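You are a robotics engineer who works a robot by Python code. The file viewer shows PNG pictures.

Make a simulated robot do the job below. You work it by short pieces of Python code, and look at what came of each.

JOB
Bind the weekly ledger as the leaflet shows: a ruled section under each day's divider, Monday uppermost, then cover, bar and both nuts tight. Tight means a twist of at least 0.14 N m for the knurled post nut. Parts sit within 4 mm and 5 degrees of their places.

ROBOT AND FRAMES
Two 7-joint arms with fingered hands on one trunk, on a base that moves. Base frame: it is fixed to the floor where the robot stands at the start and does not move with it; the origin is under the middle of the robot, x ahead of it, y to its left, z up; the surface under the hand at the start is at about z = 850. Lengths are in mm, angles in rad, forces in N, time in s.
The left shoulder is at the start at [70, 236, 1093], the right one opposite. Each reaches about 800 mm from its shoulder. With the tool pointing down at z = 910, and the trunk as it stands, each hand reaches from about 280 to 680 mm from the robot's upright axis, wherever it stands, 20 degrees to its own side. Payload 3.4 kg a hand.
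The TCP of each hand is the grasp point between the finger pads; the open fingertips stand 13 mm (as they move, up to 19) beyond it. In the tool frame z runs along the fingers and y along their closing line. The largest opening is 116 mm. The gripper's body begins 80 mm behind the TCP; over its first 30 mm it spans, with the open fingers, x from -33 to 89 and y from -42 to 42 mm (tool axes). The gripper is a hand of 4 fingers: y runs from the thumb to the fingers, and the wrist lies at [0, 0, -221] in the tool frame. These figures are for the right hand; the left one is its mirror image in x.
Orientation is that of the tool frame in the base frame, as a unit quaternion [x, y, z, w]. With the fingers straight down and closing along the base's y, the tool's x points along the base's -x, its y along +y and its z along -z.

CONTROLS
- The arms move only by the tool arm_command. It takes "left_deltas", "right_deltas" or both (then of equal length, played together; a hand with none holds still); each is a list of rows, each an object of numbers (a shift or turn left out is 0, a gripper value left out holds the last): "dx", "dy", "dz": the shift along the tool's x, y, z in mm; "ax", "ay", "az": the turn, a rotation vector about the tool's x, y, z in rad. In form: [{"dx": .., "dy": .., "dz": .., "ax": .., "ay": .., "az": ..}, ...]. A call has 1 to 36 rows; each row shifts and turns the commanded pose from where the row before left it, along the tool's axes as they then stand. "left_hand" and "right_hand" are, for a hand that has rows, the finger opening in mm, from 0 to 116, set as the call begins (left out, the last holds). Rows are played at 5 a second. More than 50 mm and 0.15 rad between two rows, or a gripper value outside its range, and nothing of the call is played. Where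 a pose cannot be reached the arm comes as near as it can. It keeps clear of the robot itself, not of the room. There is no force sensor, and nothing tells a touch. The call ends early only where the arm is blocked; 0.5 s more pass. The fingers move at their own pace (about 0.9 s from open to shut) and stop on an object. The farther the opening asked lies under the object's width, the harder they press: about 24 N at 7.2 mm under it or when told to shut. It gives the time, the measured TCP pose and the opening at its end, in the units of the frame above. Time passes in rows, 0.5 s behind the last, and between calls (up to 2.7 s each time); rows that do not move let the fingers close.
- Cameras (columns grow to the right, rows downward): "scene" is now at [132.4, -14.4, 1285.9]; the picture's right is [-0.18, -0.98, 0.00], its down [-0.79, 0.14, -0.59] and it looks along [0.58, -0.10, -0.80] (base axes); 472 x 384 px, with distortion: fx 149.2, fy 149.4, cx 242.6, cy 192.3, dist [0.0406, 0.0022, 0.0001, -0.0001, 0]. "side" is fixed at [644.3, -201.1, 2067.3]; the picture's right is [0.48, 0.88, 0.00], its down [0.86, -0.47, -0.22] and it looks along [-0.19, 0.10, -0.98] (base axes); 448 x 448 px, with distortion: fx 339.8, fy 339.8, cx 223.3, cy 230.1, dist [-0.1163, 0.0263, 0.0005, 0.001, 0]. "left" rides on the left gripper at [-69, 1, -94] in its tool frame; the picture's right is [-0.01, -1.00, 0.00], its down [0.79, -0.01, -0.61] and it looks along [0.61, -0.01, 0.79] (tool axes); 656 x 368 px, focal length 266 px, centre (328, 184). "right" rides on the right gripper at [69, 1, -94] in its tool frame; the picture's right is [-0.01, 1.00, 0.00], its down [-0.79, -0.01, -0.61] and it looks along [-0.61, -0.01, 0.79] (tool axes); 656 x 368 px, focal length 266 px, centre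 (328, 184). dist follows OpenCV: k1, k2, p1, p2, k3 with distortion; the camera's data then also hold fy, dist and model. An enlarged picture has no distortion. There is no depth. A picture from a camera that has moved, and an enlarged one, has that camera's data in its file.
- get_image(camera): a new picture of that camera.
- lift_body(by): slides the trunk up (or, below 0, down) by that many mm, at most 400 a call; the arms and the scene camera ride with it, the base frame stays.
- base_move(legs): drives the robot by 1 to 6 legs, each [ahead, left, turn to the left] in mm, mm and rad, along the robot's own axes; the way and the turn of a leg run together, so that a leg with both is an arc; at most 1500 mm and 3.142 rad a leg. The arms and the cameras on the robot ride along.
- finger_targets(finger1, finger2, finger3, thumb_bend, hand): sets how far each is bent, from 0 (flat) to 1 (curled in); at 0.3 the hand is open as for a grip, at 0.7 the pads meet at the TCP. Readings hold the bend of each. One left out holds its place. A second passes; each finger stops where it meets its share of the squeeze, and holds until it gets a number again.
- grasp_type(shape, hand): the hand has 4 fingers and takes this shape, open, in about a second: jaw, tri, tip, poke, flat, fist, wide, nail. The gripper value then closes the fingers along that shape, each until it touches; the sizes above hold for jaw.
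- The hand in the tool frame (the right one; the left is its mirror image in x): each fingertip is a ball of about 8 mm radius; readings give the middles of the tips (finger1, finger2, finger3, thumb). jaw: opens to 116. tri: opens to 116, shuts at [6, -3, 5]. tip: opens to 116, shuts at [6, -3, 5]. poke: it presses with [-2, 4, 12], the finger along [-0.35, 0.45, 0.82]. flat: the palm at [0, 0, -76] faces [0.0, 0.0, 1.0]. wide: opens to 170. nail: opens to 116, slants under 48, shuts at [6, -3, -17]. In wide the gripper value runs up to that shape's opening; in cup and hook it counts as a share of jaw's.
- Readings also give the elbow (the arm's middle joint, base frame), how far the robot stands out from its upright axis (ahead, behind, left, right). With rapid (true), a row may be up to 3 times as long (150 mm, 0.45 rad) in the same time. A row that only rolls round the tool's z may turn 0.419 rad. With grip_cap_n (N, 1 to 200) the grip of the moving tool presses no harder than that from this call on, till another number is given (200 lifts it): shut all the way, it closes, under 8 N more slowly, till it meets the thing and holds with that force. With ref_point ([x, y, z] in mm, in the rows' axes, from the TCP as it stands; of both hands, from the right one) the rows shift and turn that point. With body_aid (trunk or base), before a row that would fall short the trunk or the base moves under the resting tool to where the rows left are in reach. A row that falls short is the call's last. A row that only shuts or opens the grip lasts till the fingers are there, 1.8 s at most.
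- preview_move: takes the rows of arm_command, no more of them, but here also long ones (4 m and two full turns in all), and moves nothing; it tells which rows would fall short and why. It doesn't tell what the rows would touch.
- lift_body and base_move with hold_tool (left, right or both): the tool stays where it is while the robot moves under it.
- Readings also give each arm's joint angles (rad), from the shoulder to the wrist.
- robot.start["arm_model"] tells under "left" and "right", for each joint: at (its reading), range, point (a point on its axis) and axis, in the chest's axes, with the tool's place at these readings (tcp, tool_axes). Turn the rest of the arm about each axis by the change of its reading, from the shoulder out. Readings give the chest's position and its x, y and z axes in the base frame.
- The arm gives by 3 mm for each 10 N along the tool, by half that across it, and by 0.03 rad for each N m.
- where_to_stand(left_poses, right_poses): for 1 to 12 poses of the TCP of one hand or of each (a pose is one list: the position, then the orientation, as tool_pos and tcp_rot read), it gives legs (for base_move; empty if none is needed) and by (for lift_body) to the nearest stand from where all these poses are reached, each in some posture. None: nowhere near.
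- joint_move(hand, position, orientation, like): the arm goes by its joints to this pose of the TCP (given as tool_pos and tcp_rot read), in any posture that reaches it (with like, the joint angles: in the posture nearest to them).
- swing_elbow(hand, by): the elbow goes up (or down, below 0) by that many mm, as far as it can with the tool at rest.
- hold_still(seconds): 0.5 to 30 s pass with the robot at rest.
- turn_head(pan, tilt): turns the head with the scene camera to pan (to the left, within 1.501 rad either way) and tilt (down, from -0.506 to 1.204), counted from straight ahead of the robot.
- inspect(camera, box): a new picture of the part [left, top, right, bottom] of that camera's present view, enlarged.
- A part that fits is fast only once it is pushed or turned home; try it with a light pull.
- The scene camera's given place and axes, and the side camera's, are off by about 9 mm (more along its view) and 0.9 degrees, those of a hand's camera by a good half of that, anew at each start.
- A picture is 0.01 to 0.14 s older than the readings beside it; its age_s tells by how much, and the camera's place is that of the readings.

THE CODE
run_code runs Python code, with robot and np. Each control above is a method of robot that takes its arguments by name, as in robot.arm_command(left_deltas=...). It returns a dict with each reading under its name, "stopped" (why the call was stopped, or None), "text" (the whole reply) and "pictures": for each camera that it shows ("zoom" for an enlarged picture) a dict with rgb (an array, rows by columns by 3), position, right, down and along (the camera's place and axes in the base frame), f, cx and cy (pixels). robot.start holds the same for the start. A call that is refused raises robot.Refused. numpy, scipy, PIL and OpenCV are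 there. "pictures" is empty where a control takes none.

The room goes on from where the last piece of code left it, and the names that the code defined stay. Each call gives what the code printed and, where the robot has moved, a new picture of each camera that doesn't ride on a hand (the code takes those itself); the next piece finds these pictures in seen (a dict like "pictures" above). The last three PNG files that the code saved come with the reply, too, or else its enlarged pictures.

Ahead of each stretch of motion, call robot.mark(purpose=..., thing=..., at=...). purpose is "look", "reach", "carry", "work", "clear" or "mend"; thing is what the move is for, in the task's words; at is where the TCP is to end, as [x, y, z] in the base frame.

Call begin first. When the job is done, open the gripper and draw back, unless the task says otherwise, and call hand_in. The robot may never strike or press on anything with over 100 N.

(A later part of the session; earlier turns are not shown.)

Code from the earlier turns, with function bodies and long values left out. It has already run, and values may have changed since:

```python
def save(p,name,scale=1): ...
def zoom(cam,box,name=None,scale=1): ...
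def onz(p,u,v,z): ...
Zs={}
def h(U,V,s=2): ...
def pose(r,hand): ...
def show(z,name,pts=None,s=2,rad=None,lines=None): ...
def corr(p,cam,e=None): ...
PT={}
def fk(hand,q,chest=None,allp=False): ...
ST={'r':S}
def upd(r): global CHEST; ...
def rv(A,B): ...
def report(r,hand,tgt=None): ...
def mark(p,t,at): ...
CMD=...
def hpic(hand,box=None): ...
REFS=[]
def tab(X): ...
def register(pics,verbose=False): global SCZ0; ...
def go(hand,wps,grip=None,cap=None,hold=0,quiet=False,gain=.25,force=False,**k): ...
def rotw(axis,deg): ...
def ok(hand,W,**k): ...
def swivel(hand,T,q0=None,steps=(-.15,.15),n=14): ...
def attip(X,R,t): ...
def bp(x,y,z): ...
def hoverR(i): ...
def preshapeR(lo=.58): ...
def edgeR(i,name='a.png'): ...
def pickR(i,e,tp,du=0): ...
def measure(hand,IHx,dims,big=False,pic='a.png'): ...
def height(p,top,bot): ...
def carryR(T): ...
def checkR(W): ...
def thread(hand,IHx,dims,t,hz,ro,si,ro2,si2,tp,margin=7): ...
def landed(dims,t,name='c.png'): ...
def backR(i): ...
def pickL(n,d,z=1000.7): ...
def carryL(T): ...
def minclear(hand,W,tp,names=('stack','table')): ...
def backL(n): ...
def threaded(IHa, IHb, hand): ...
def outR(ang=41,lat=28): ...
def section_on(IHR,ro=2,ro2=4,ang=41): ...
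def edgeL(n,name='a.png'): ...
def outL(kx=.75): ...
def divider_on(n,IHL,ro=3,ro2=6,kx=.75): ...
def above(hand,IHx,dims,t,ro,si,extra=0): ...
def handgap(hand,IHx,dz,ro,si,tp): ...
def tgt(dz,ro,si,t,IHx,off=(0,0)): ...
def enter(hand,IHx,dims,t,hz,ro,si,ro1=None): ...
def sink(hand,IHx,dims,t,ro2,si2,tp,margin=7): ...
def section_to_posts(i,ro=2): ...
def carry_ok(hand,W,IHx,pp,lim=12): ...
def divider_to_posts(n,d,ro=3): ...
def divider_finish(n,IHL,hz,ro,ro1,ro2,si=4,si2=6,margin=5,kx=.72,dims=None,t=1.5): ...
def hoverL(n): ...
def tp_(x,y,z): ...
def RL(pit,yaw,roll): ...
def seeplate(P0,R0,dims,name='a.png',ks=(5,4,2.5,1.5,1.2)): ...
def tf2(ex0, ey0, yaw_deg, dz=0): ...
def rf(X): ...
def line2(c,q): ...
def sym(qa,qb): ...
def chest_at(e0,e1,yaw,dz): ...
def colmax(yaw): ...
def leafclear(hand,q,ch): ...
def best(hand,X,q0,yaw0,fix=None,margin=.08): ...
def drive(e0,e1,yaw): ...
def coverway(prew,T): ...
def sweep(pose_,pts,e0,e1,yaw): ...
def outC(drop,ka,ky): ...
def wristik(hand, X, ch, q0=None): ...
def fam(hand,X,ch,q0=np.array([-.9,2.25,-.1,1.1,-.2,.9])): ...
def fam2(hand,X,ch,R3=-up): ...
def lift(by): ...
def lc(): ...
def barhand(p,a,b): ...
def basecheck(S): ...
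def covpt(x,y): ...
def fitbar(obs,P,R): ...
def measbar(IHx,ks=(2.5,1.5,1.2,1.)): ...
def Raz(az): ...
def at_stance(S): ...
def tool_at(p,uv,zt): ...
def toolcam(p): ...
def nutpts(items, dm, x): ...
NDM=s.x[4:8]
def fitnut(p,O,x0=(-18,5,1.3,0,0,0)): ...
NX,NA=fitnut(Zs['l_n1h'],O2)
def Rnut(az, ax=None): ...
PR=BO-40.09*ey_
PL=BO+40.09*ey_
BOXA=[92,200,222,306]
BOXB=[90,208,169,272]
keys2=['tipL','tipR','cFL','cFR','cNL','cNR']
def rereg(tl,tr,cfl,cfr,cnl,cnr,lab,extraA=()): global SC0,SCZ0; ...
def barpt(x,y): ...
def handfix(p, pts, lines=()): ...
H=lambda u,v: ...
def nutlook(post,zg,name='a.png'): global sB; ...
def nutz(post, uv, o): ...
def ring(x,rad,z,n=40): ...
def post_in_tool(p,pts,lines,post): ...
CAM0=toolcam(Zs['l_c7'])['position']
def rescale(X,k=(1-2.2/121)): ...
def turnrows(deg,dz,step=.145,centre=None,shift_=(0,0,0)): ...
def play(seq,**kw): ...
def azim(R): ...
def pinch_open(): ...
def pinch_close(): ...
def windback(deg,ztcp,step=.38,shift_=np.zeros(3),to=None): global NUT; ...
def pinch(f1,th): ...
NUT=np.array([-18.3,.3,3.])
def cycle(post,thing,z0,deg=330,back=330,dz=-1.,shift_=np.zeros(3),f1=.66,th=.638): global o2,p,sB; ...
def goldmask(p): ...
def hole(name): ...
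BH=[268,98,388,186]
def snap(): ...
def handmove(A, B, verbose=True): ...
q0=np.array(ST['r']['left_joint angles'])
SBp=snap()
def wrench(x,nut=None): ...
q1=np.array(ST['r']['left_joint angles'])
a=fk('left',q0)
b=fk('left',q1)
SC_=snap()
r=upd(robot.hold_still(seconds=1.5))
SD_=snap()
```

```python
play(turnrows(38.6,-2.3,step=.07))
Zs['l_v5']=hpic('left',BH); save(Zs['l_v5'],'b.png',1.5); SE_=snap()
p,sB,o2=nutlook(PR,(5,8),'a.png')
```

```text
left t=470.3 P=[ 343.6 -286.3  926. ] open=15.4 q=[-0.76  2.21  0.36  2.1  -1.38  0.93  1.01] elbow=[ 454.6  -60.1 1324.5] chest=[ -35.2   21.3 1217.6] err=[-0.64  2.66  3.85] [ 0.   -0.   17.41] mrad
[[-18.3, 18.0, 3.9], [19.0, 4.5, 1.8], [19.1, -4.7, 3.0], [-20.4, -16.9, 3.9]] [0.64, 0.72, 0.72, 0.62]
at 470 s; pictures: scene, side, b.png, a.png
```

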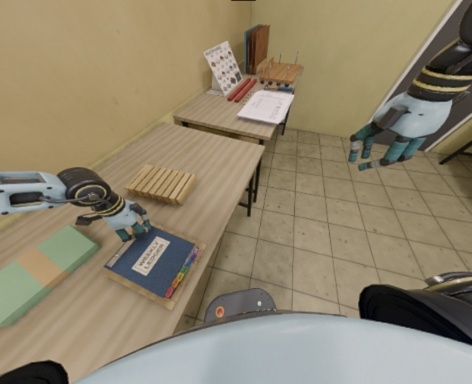

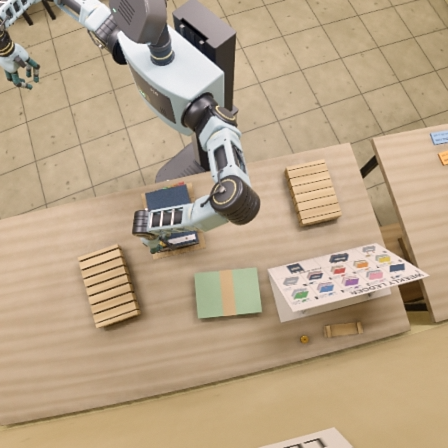

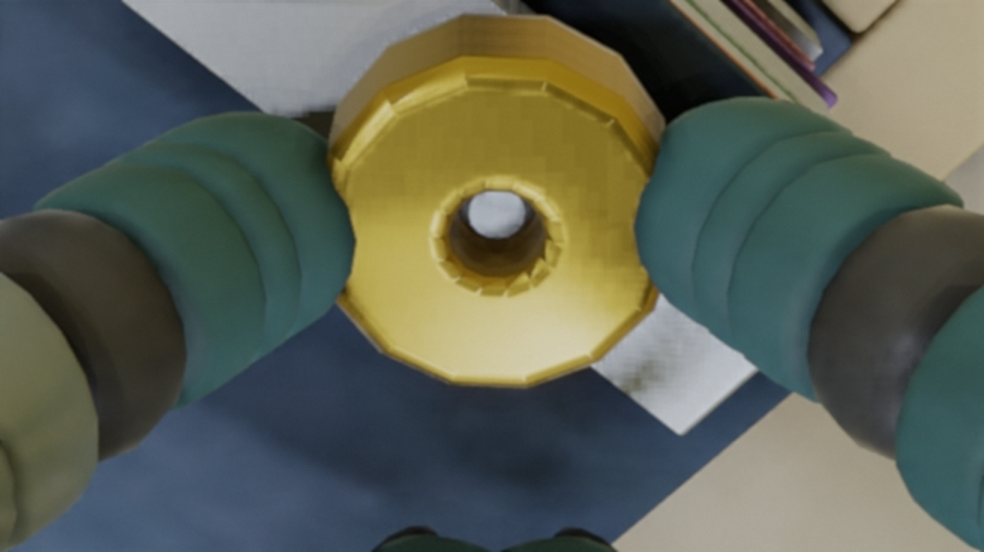

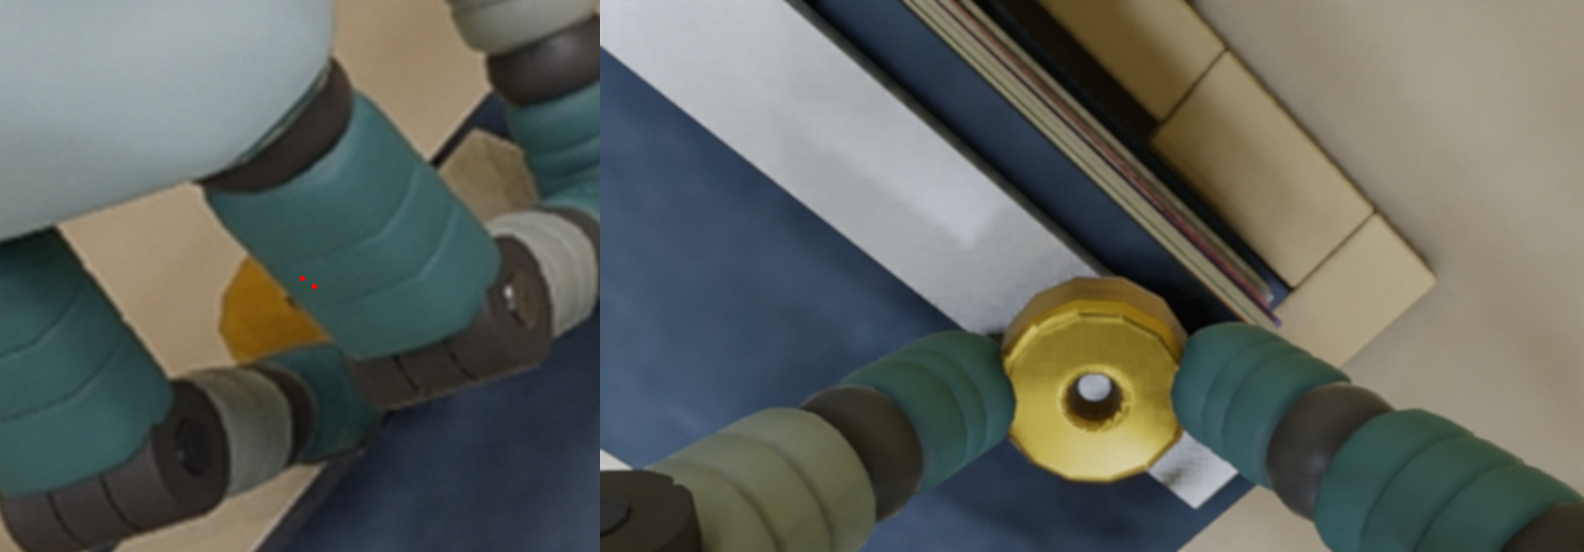

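```python
play(turnrows(64,-.1,step=.12))
Zs['l_v6']=hpic('left',BH); save(Zs['l_v6'],'b.png',1.5)
p,sB,o2=nutlook(PR,(5,8),'a.png')
```

```text
left t=472.9 P=[ 357.4 -273.9  923.7] open=11.2 q=[-0.72  2.1   0.35  2.16 -1.47  1.   -0.1 ] elbow=[ 465.2  -35.4 1309.6] chest=[ -28.9   17.4 1216.4] err=[11.   -4.22  1.65] [-7.13 -8.07  9.64] mrad
[[-18.6, 7.4, -0.3], [19.0, 4.5, 1.8], [19.1, -4.7, 3.0], [-20.0, -5.1, -1.4]] [0.72, 0.72, 0.72, 0.67]
at 473 s; pictures: scene, side, b.png, a.png
```

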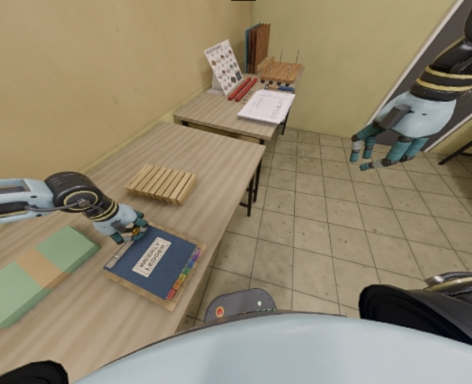

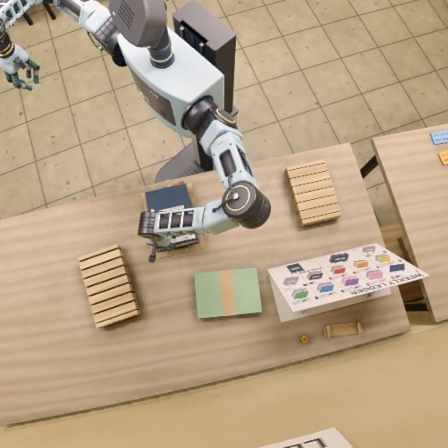

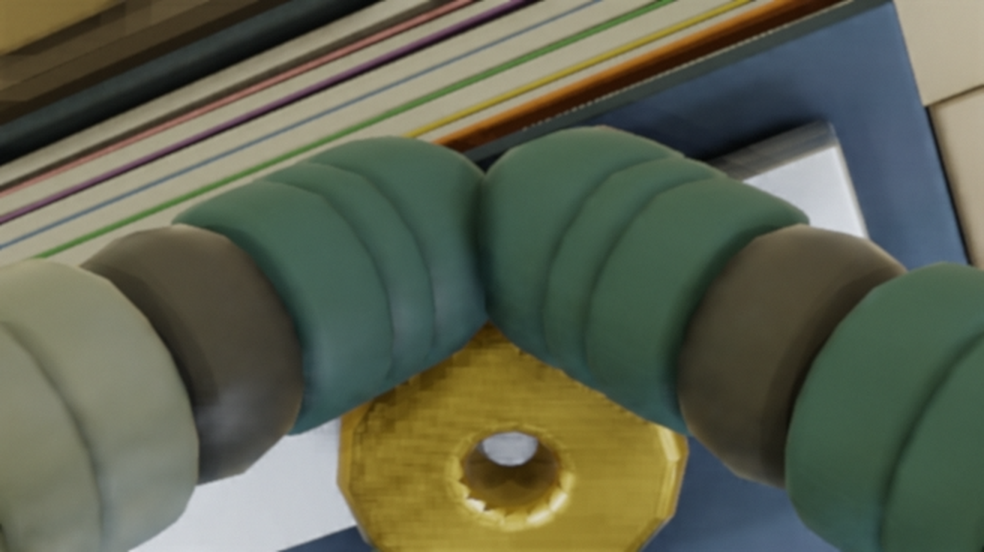

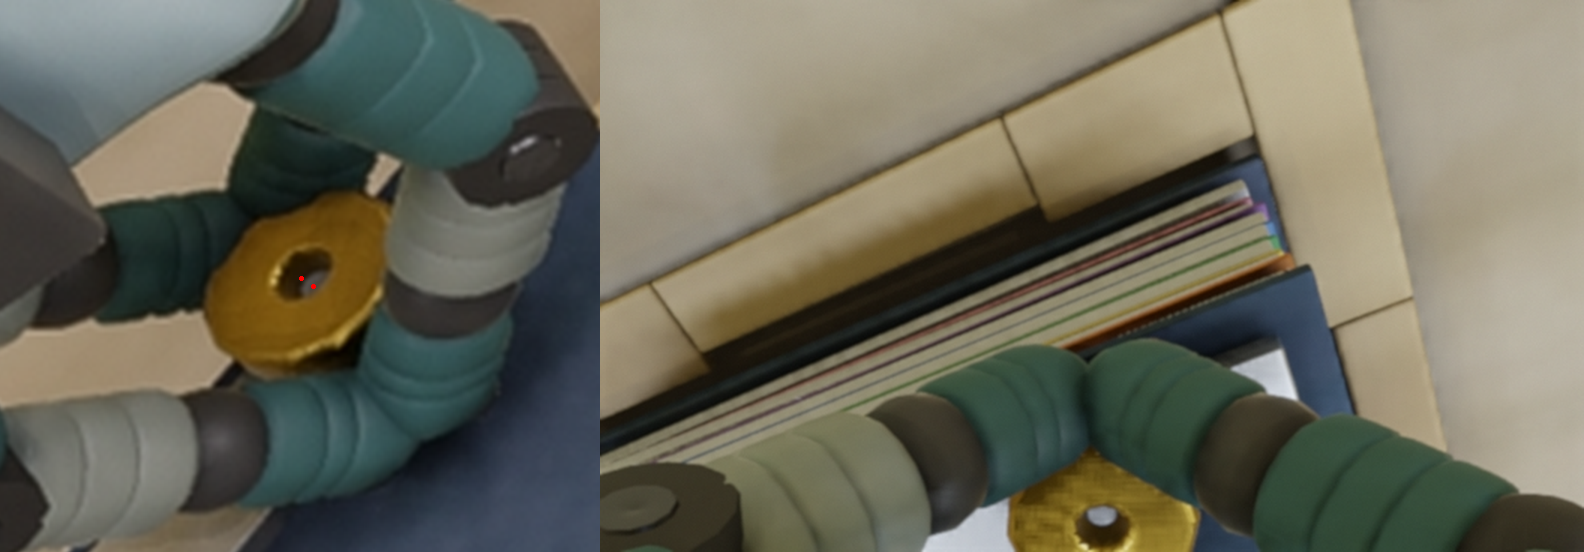

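```python
mark('mend','knurled post nut (right post)',CMD['left'][0])
r=upd(robot.finger_targets(finger1=.55,finger2=.56,finger3=.56,thumb_bend=.55,hand='left')); report(r,'left',CMD['left']); print(r['left_fingertips'])
Zs['l_v7']=hpic('left',BH); save(Zs['l_v7'],'b.png',1.5)
p,sB,o2=nutlook(PR,(5,8),'a.png')
sA=register([zoom('scene',BOXA),zoom('scene',BOXB)],verbose=True)[0]; show(sA,'c.png',[PT[k] for k in keys2],s=3)
```

```text
left t=474.3 P=[ 346.8 -267.5  924.4] open=41.0 q=[-0.73  2.11  0.36  2.17 -1.47  0.99 -0.09] elbow=[ 463.7  -36.  1306.9] chest=[ -34.8   20.5 1217.3] err=[0.4  2.18 2.35] [ 1.21 -2.56  9.64] mrad
[[-18.6, 26.6, 3.2], [18.6, 28.2, 4.2], [18.8, -28.0, 4.1], [-18.9, -29.6, 4.2]]
reg 41 [-0.46  3.21 -0.82  4.48 -0.3  -0.05] med res px 0.10661185936038464
at 474 s; pictures: scene, side, b.png, a.png, c.png
```

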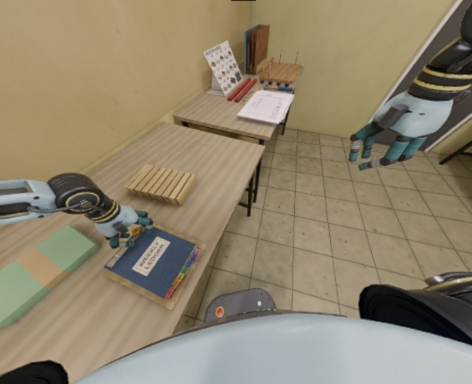

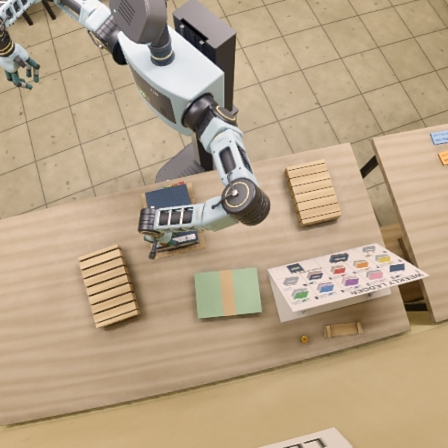

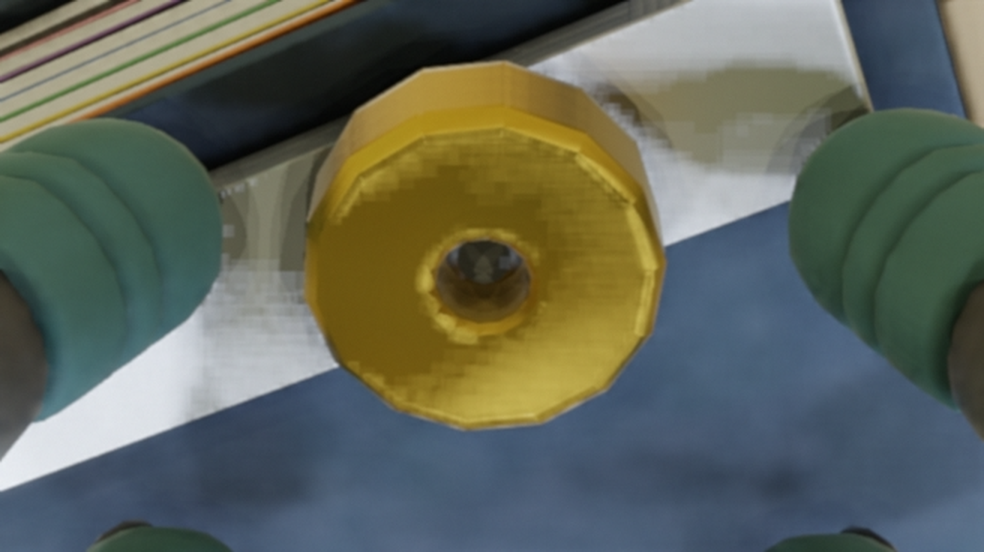

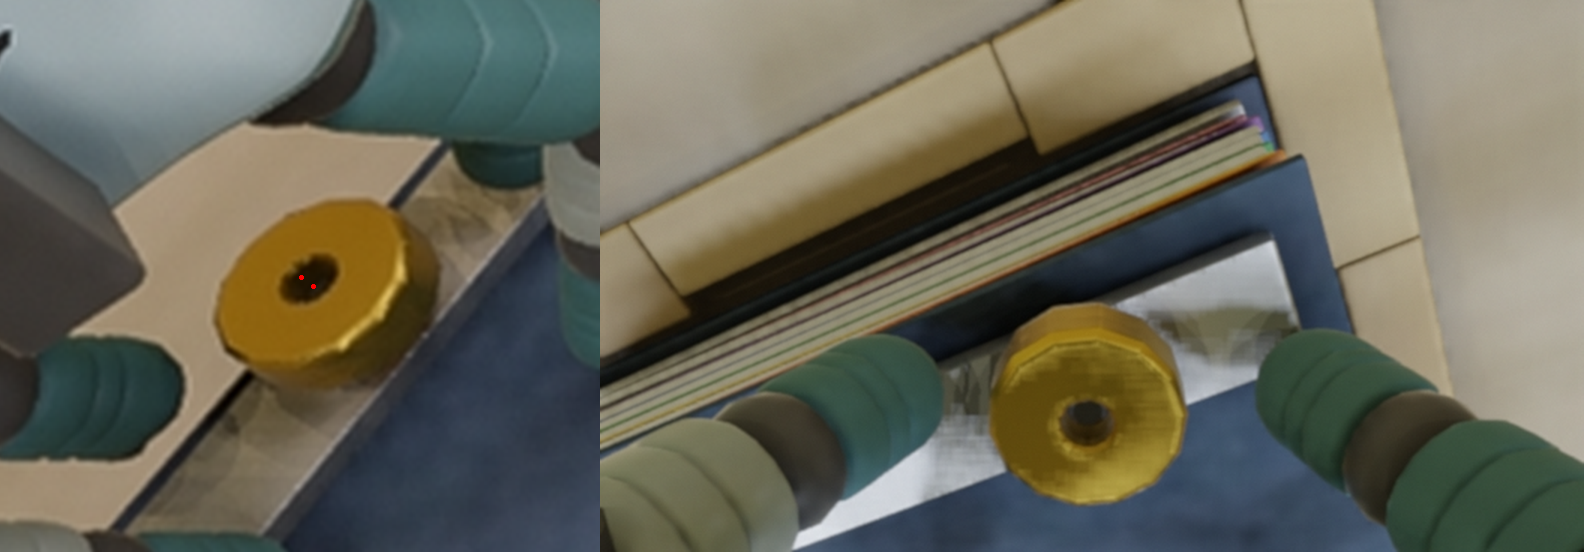

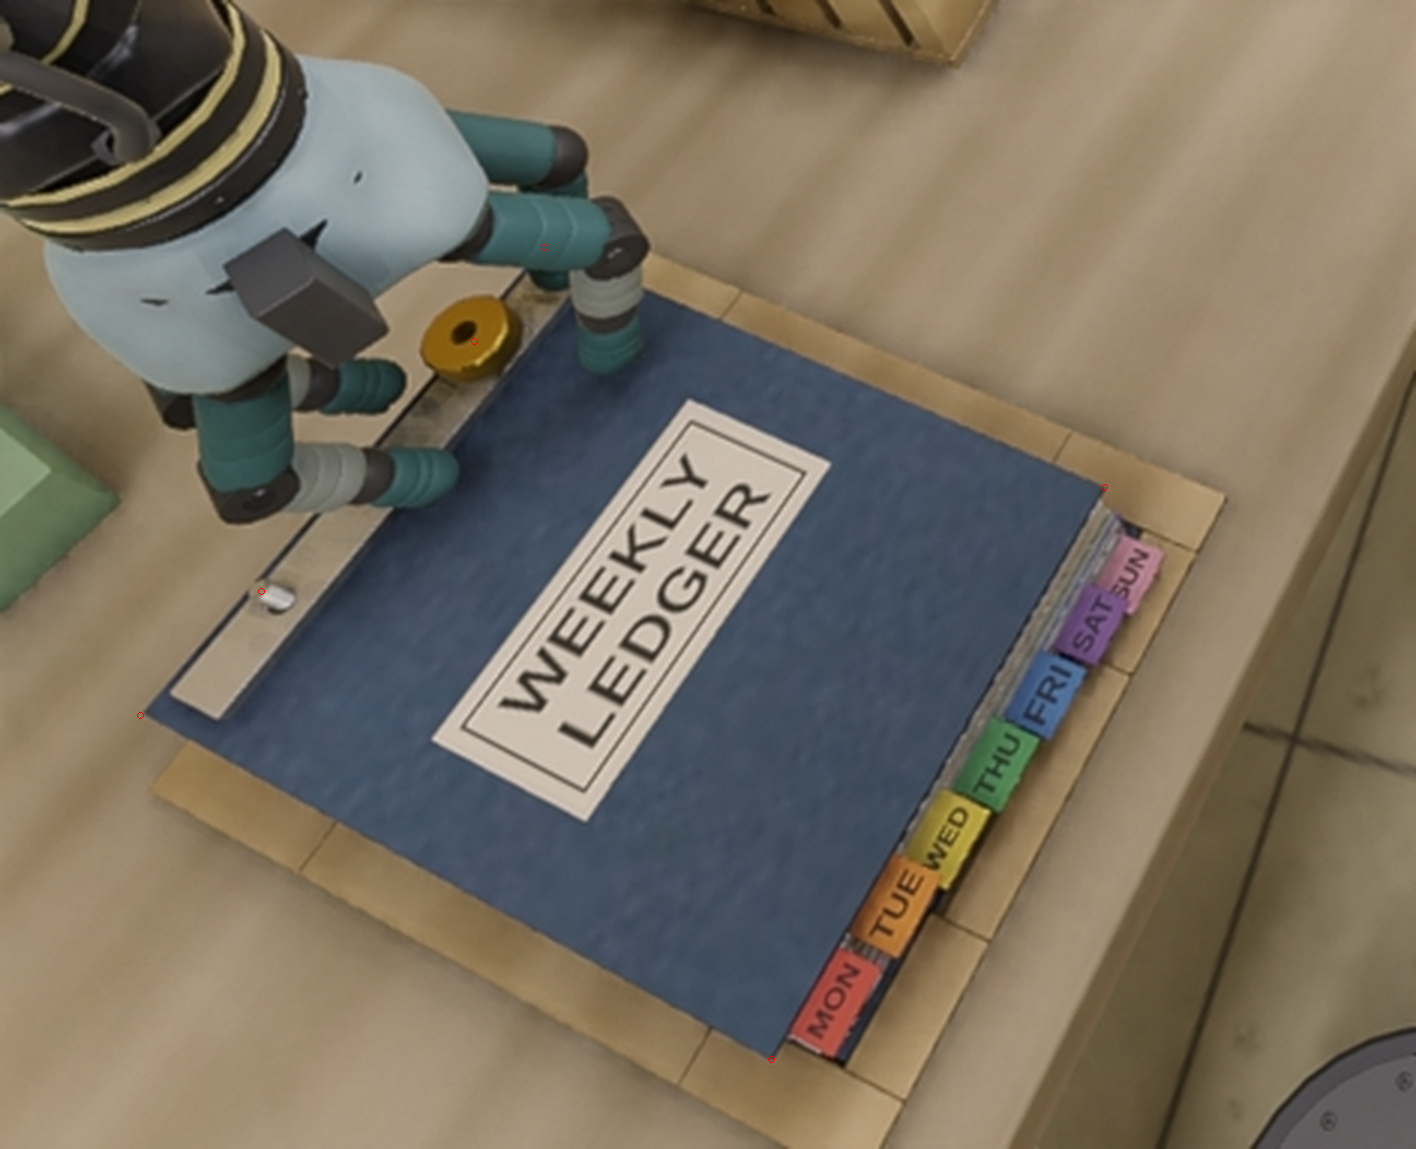

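```python
sd=corr(zoom('side',[130,205,205,280]),'side'); show(sd,'a.png',[PL,barpt(-9,70),barpt(9,70),PT['cFL'],PT['oFL'],PT['oFR']],s=3,rad=1)
p=hpic('left',[150,0,560,230]); save(p,'b.png',2); Zs['l_v8']=p
sd2=corr(zoom('side',[130,165,205,240]),'side'); show(sd2,'c.png',[PT['cNL'],PT['cNR'],PT['oNL'],PT['oNR']],s=2.5,rad=1)
```

```text
at 474 s; pictures: a.png, b.png, c.png
```

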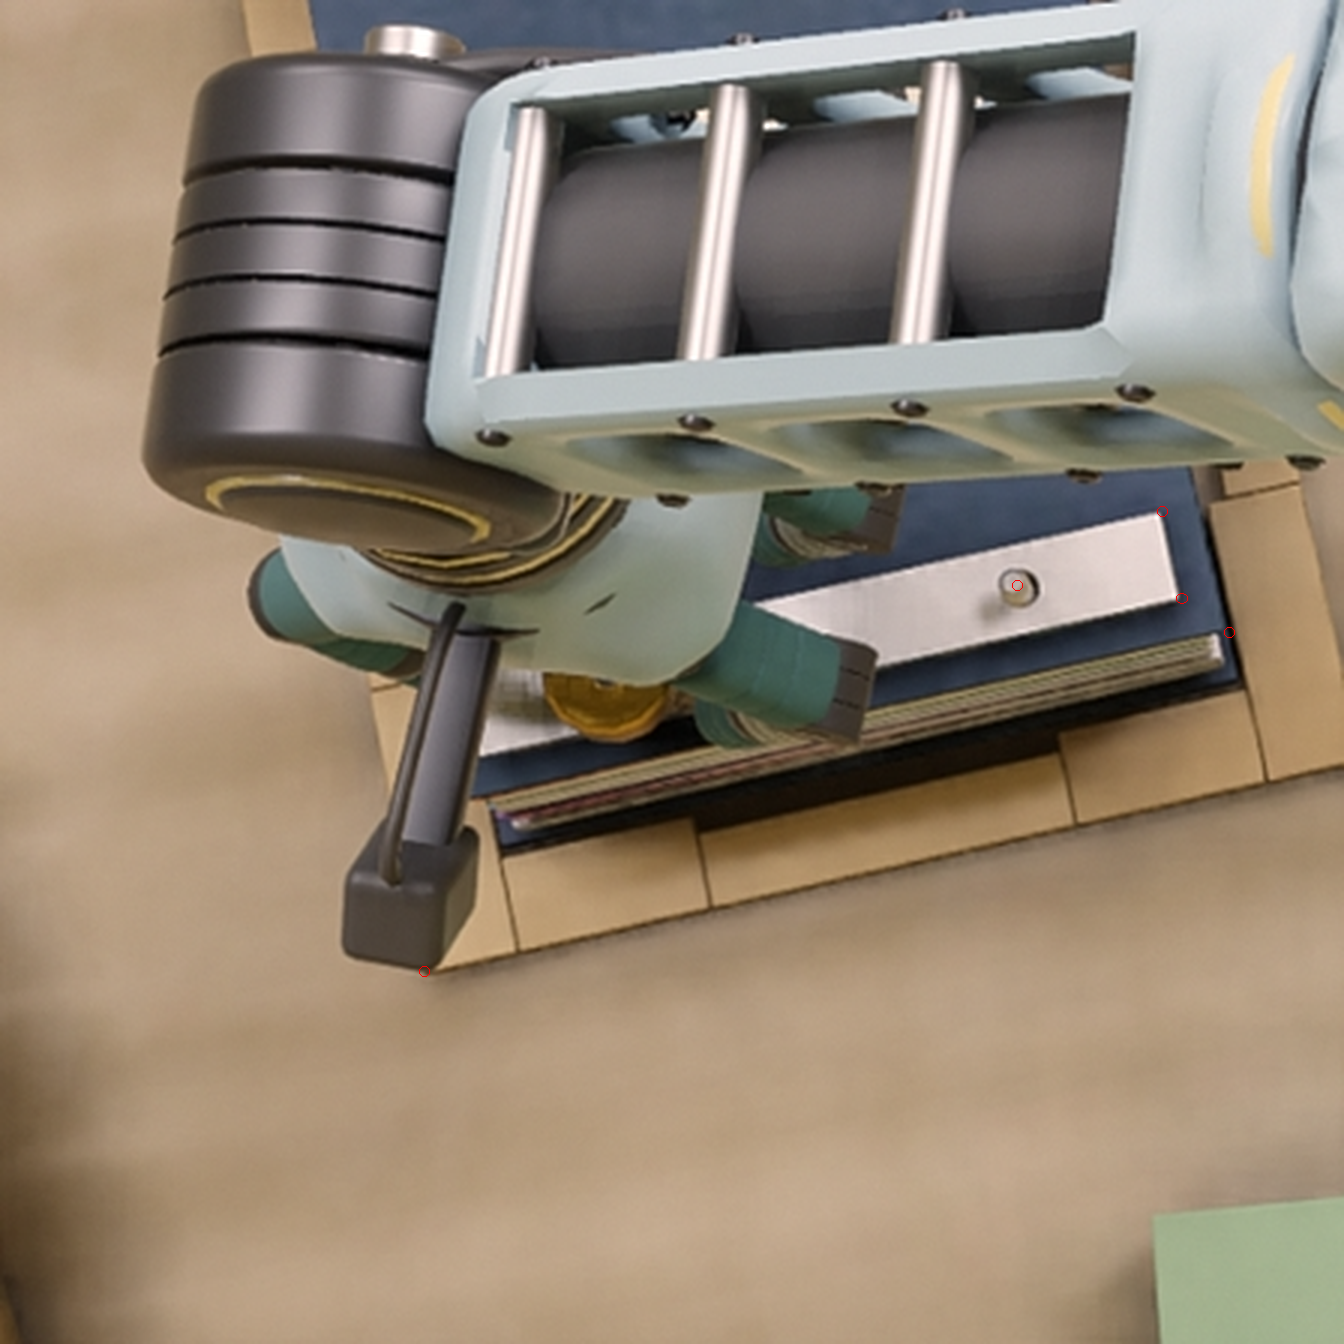

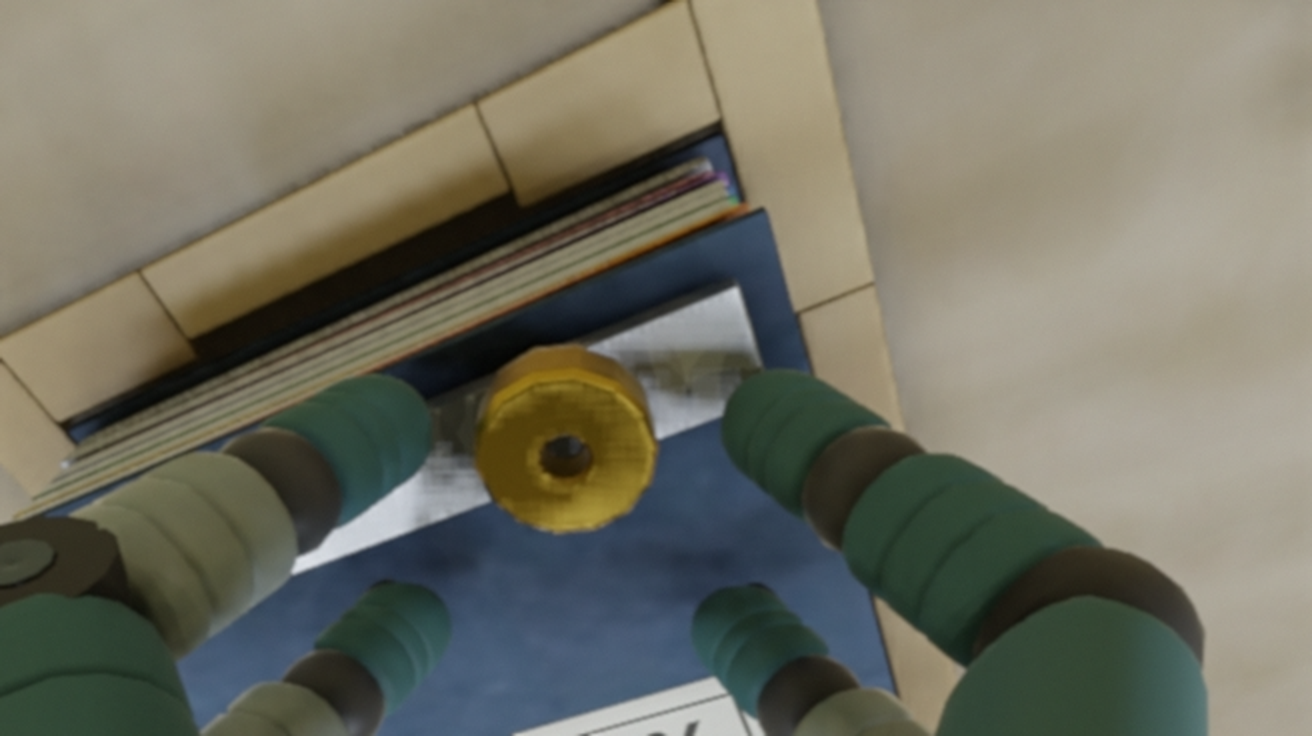

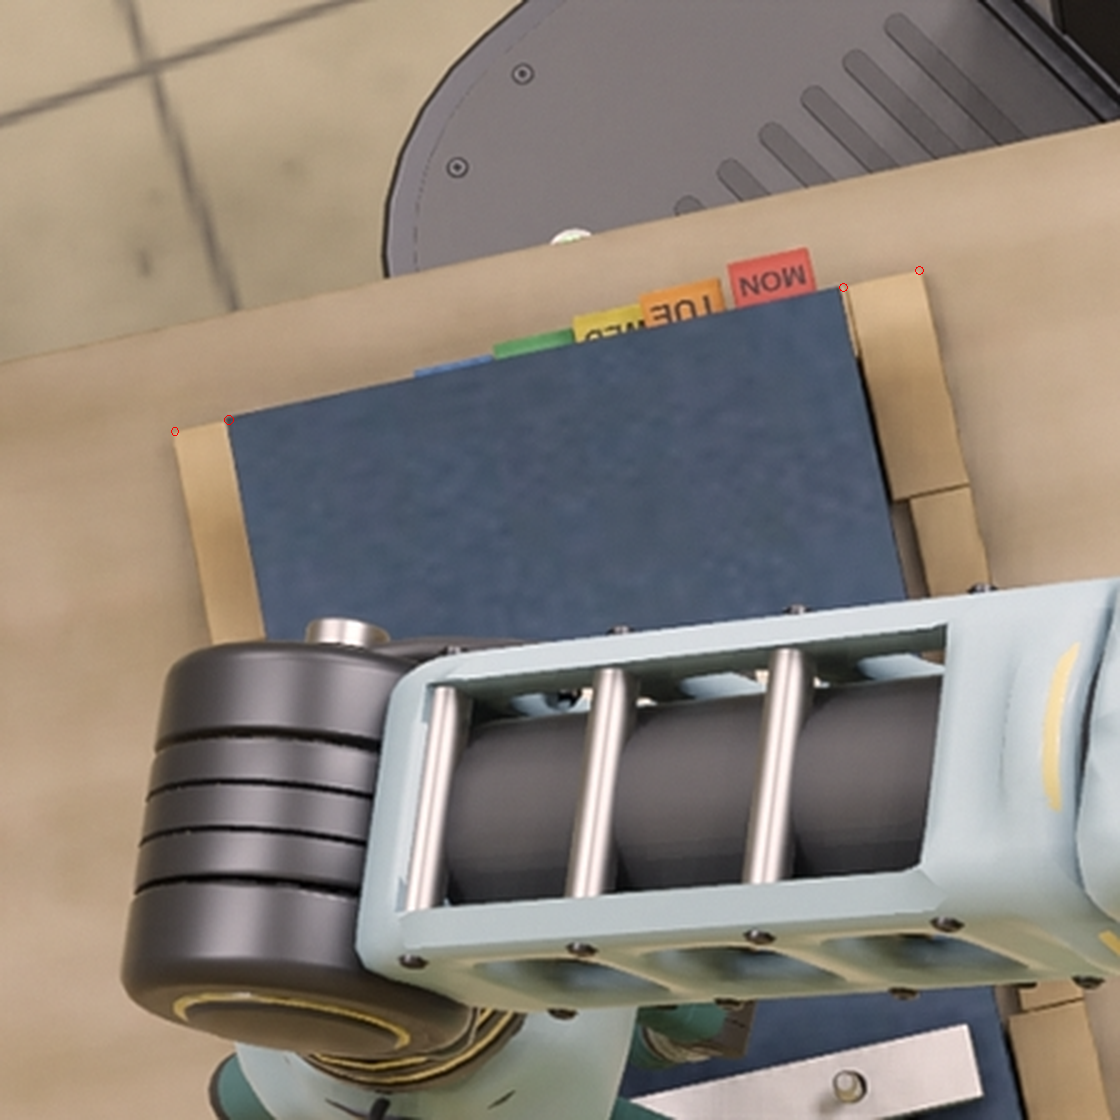

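```python
REFS_all=list(REFS)
pA0=REFS_all[0][0]
XF=REFS_all[1][1]+[onz(pA0,*h(*x,3),z) for x,z in [((957,63),850),((905,40),870),((835,25),870),((765,8),870),((55,473),890),((1225,497),854),((1197,552),854),((1130,675),854),((990,940),854),((905,1100),854),((682,1085),854),((305,875),854),((1072,433),854),((742,293),854)]]
REFS[:]=[(pA0,XF)]
sA,sB=register([zoom('scene',BOXA),zoom('scene',BOXB)],verbose=True)
show(sB,'a.png',[PL,PR+[0,0,5.35],barpt(-9,70),barpt(9,70),PT['cFL']],s=3,rad=.7)
show(Zs['sc_t4'],'b.png',[PL,PR+[0,0,8.95],barpt(-9,70),barpt(9,70),PT['cFL']],s=3,rad=.7)
```

```text
reg 26 [ 0.49  0.1   0.94 -0.74 -0.3  -0.25] med res px 0.0521361927285966
at 474 s; pictures: a.png, b.png
```

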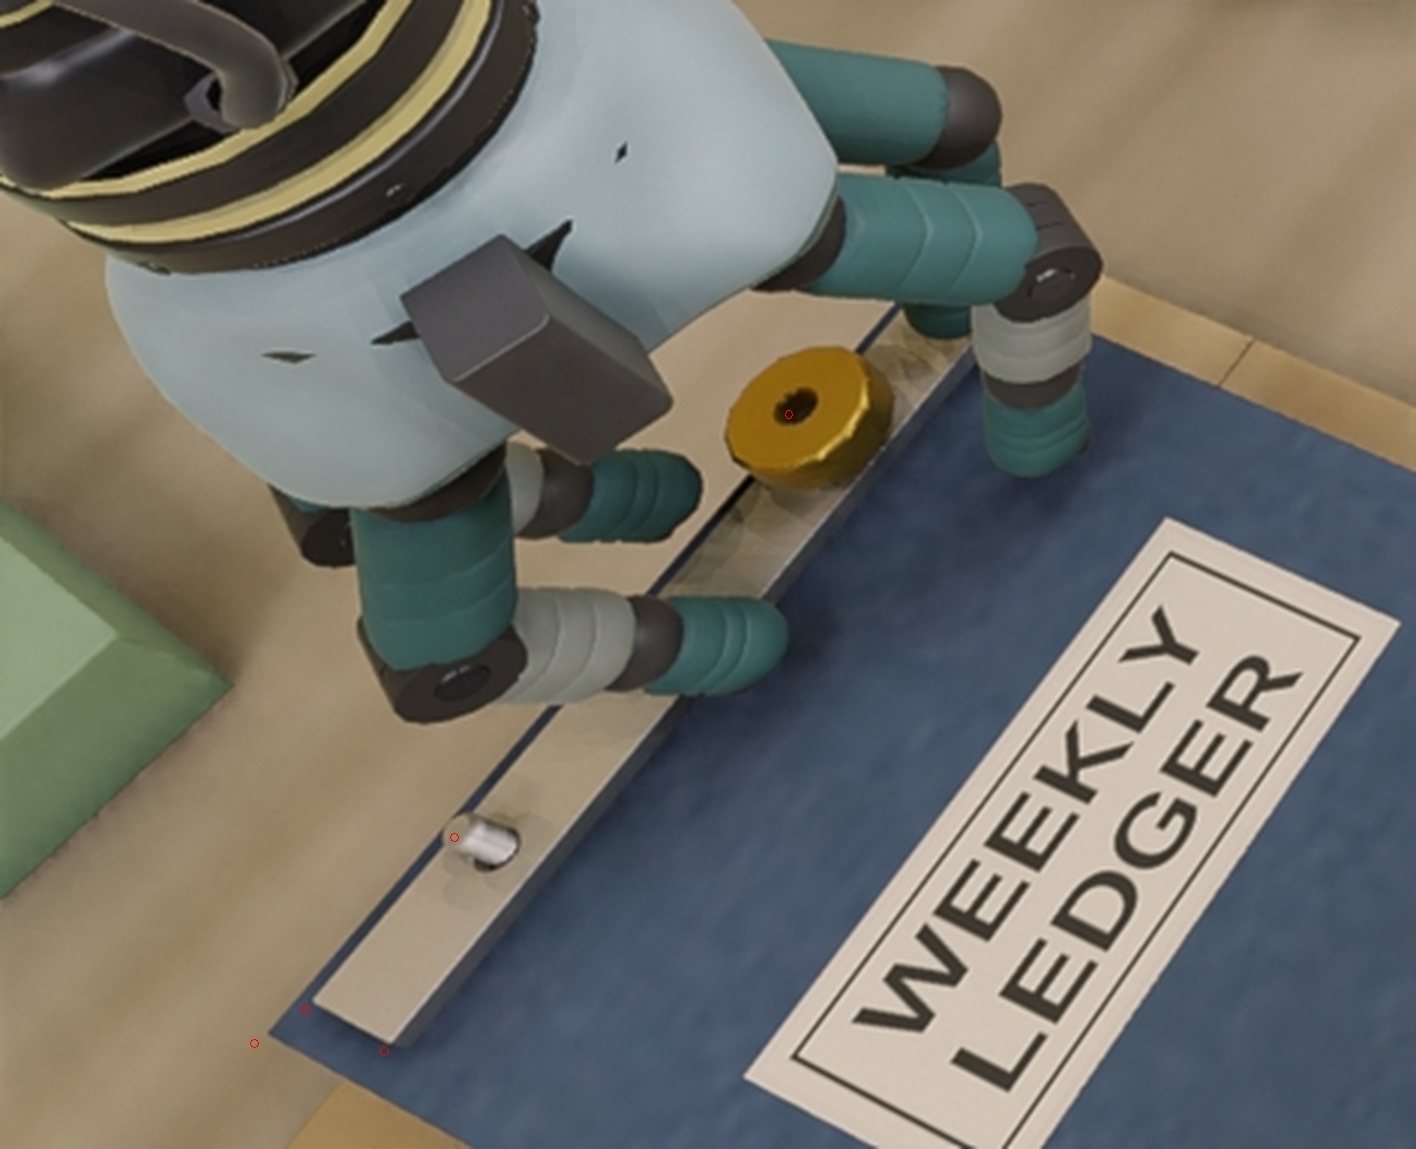

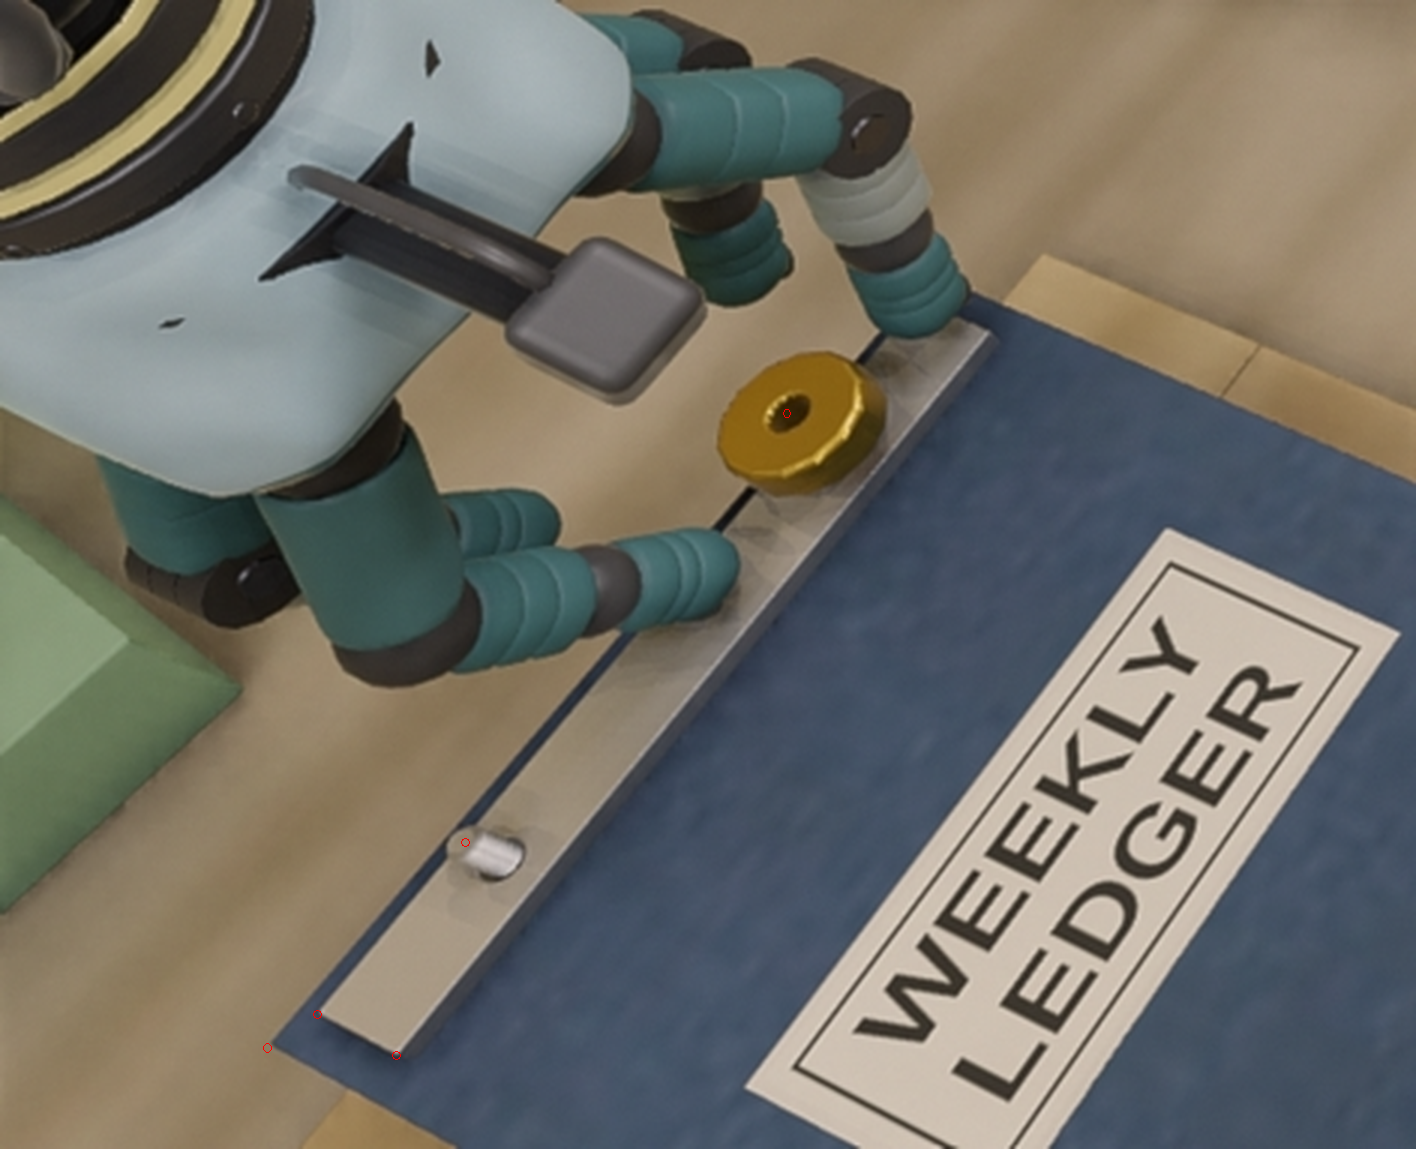

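```python
import inspect as _i
p=hpic('left'); save(p,'a.png',1.5)
p=hpic('left',[235,80,425,187]); save(p,'b.png',1.5)
print(CMD['left'],NUT,NA,PR,PL)
```

```text
(array([ 346.4 , -269.68,  922.05]), array([[-0.77,  0.63, -0.  ],
       [ 0.63,  0.77, -0.  ],
       [ 0.  ,  0.  , -1.  ]])) [-18.3   0.3   3. ] [ 0.01 -0.03  1.  ] [ 360.13 -275.56  918.45] [ 381.87 -198.39  918.45]
at 474 s; pictures: a.png, b.png
```

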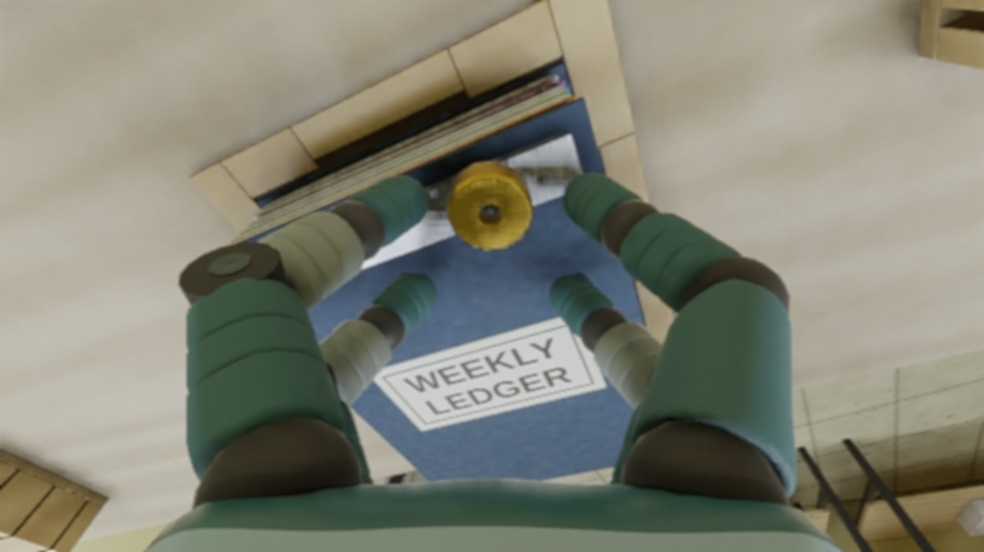

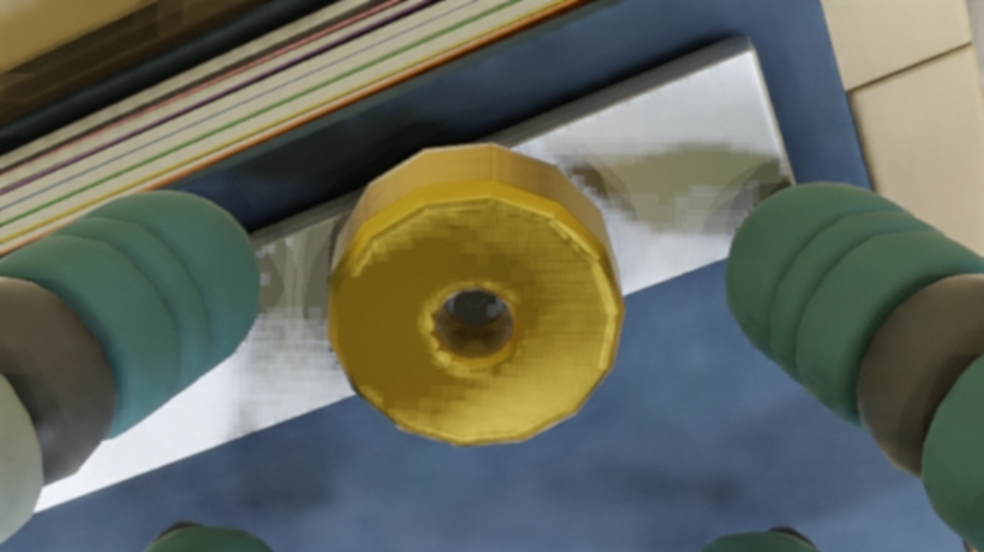

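```python
print(NDM, CAM0); print(O if 'O' in globals() else None)
BH=[268,98,388,186]
pN=hpic('left',BH); print(pN['rgb'].shape); save(pN,'a.png',2)
```

```text
[13.33 12.11  1.81 10.21] [ -72.38    1.56 -104.65]
None
(368, 656, 3)
at 474 s; pictures: a.png
```

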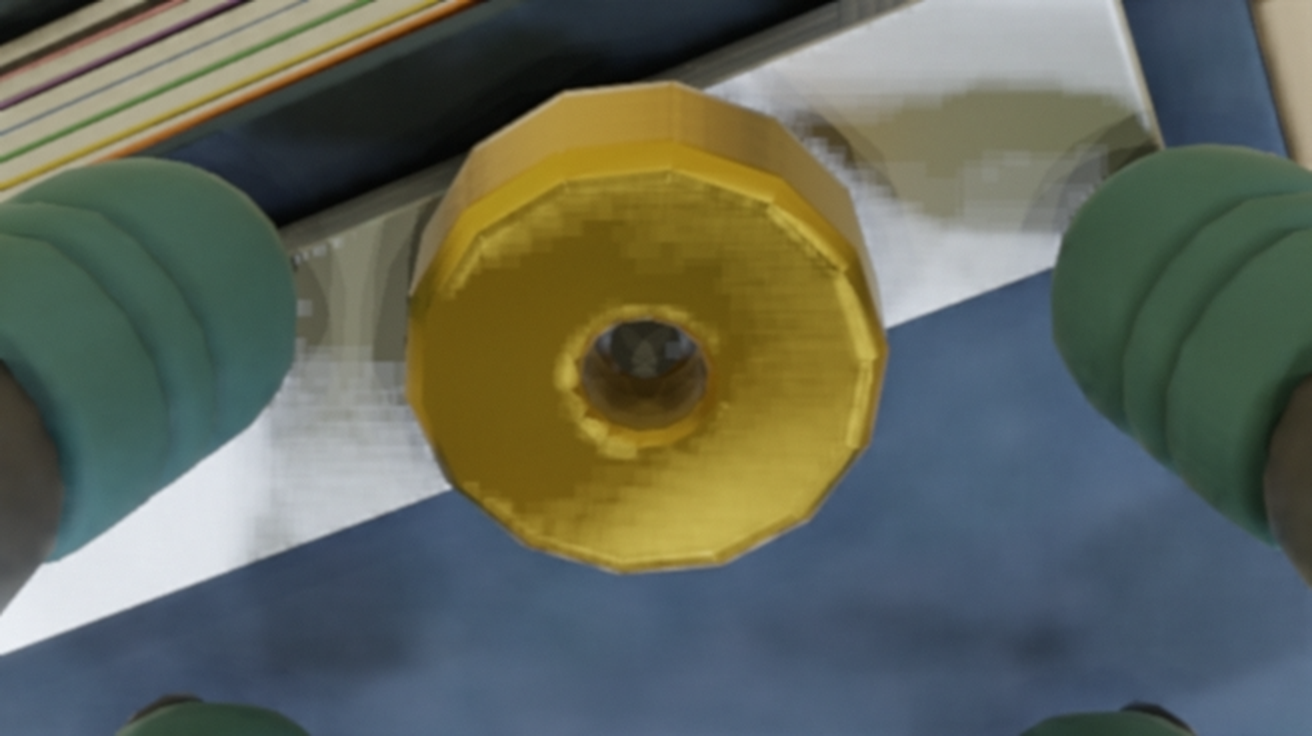

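```python
O={('b',0):(672,82),('b',-1):(566,91),('b',1):(775,118),('b',-2):(478,146),('b',2):(848,190),('i',0):(670,173),('i',-1):(567,182),('i',1):(769,205),('i',2):(840,272),('i',-2):(481,237),('i',3):(868,358),('o',3):(888,352),('o',4):(868,445),('o',5):(810,521),('o',6):(722,565),('o',7):(622,573),('o',8):(527,543),('o',9):(452,483),('o',10):(408,395)}
x,ax=fitnut(pN,O); print(rescale(x[:3]))
pc=toolcam(pN)
T=np.array(ST['r']['left_fingertips'])
show(pc,'a.png',pts=[T[0],T[3]],rad=8,s=2)
P,R=pose(ST['r'],'left'); print('post in tool by reading',(PR+[0,0,5.3]-P)@R, 'by CMD',(PR+[0,0,5.3]-CMD['left'][0])@CMD['left'][1])
print(tab(PR),tab(PL))
```

```text
top centre [-13.42   2.39   2.66] axis tilt x,y deg [ 2.26 -0.35] spin 6.1 rms 0.99
[-14.49   2.37   0.71]
post in tool by reading [-15.44   2.06   0.67] by CMD [-14.34   4.15  -1.7 ]
[ 421.37 -167.56  918.45] [421.37 -87.38 918.45]
at 474 s; pictures: a.png
```

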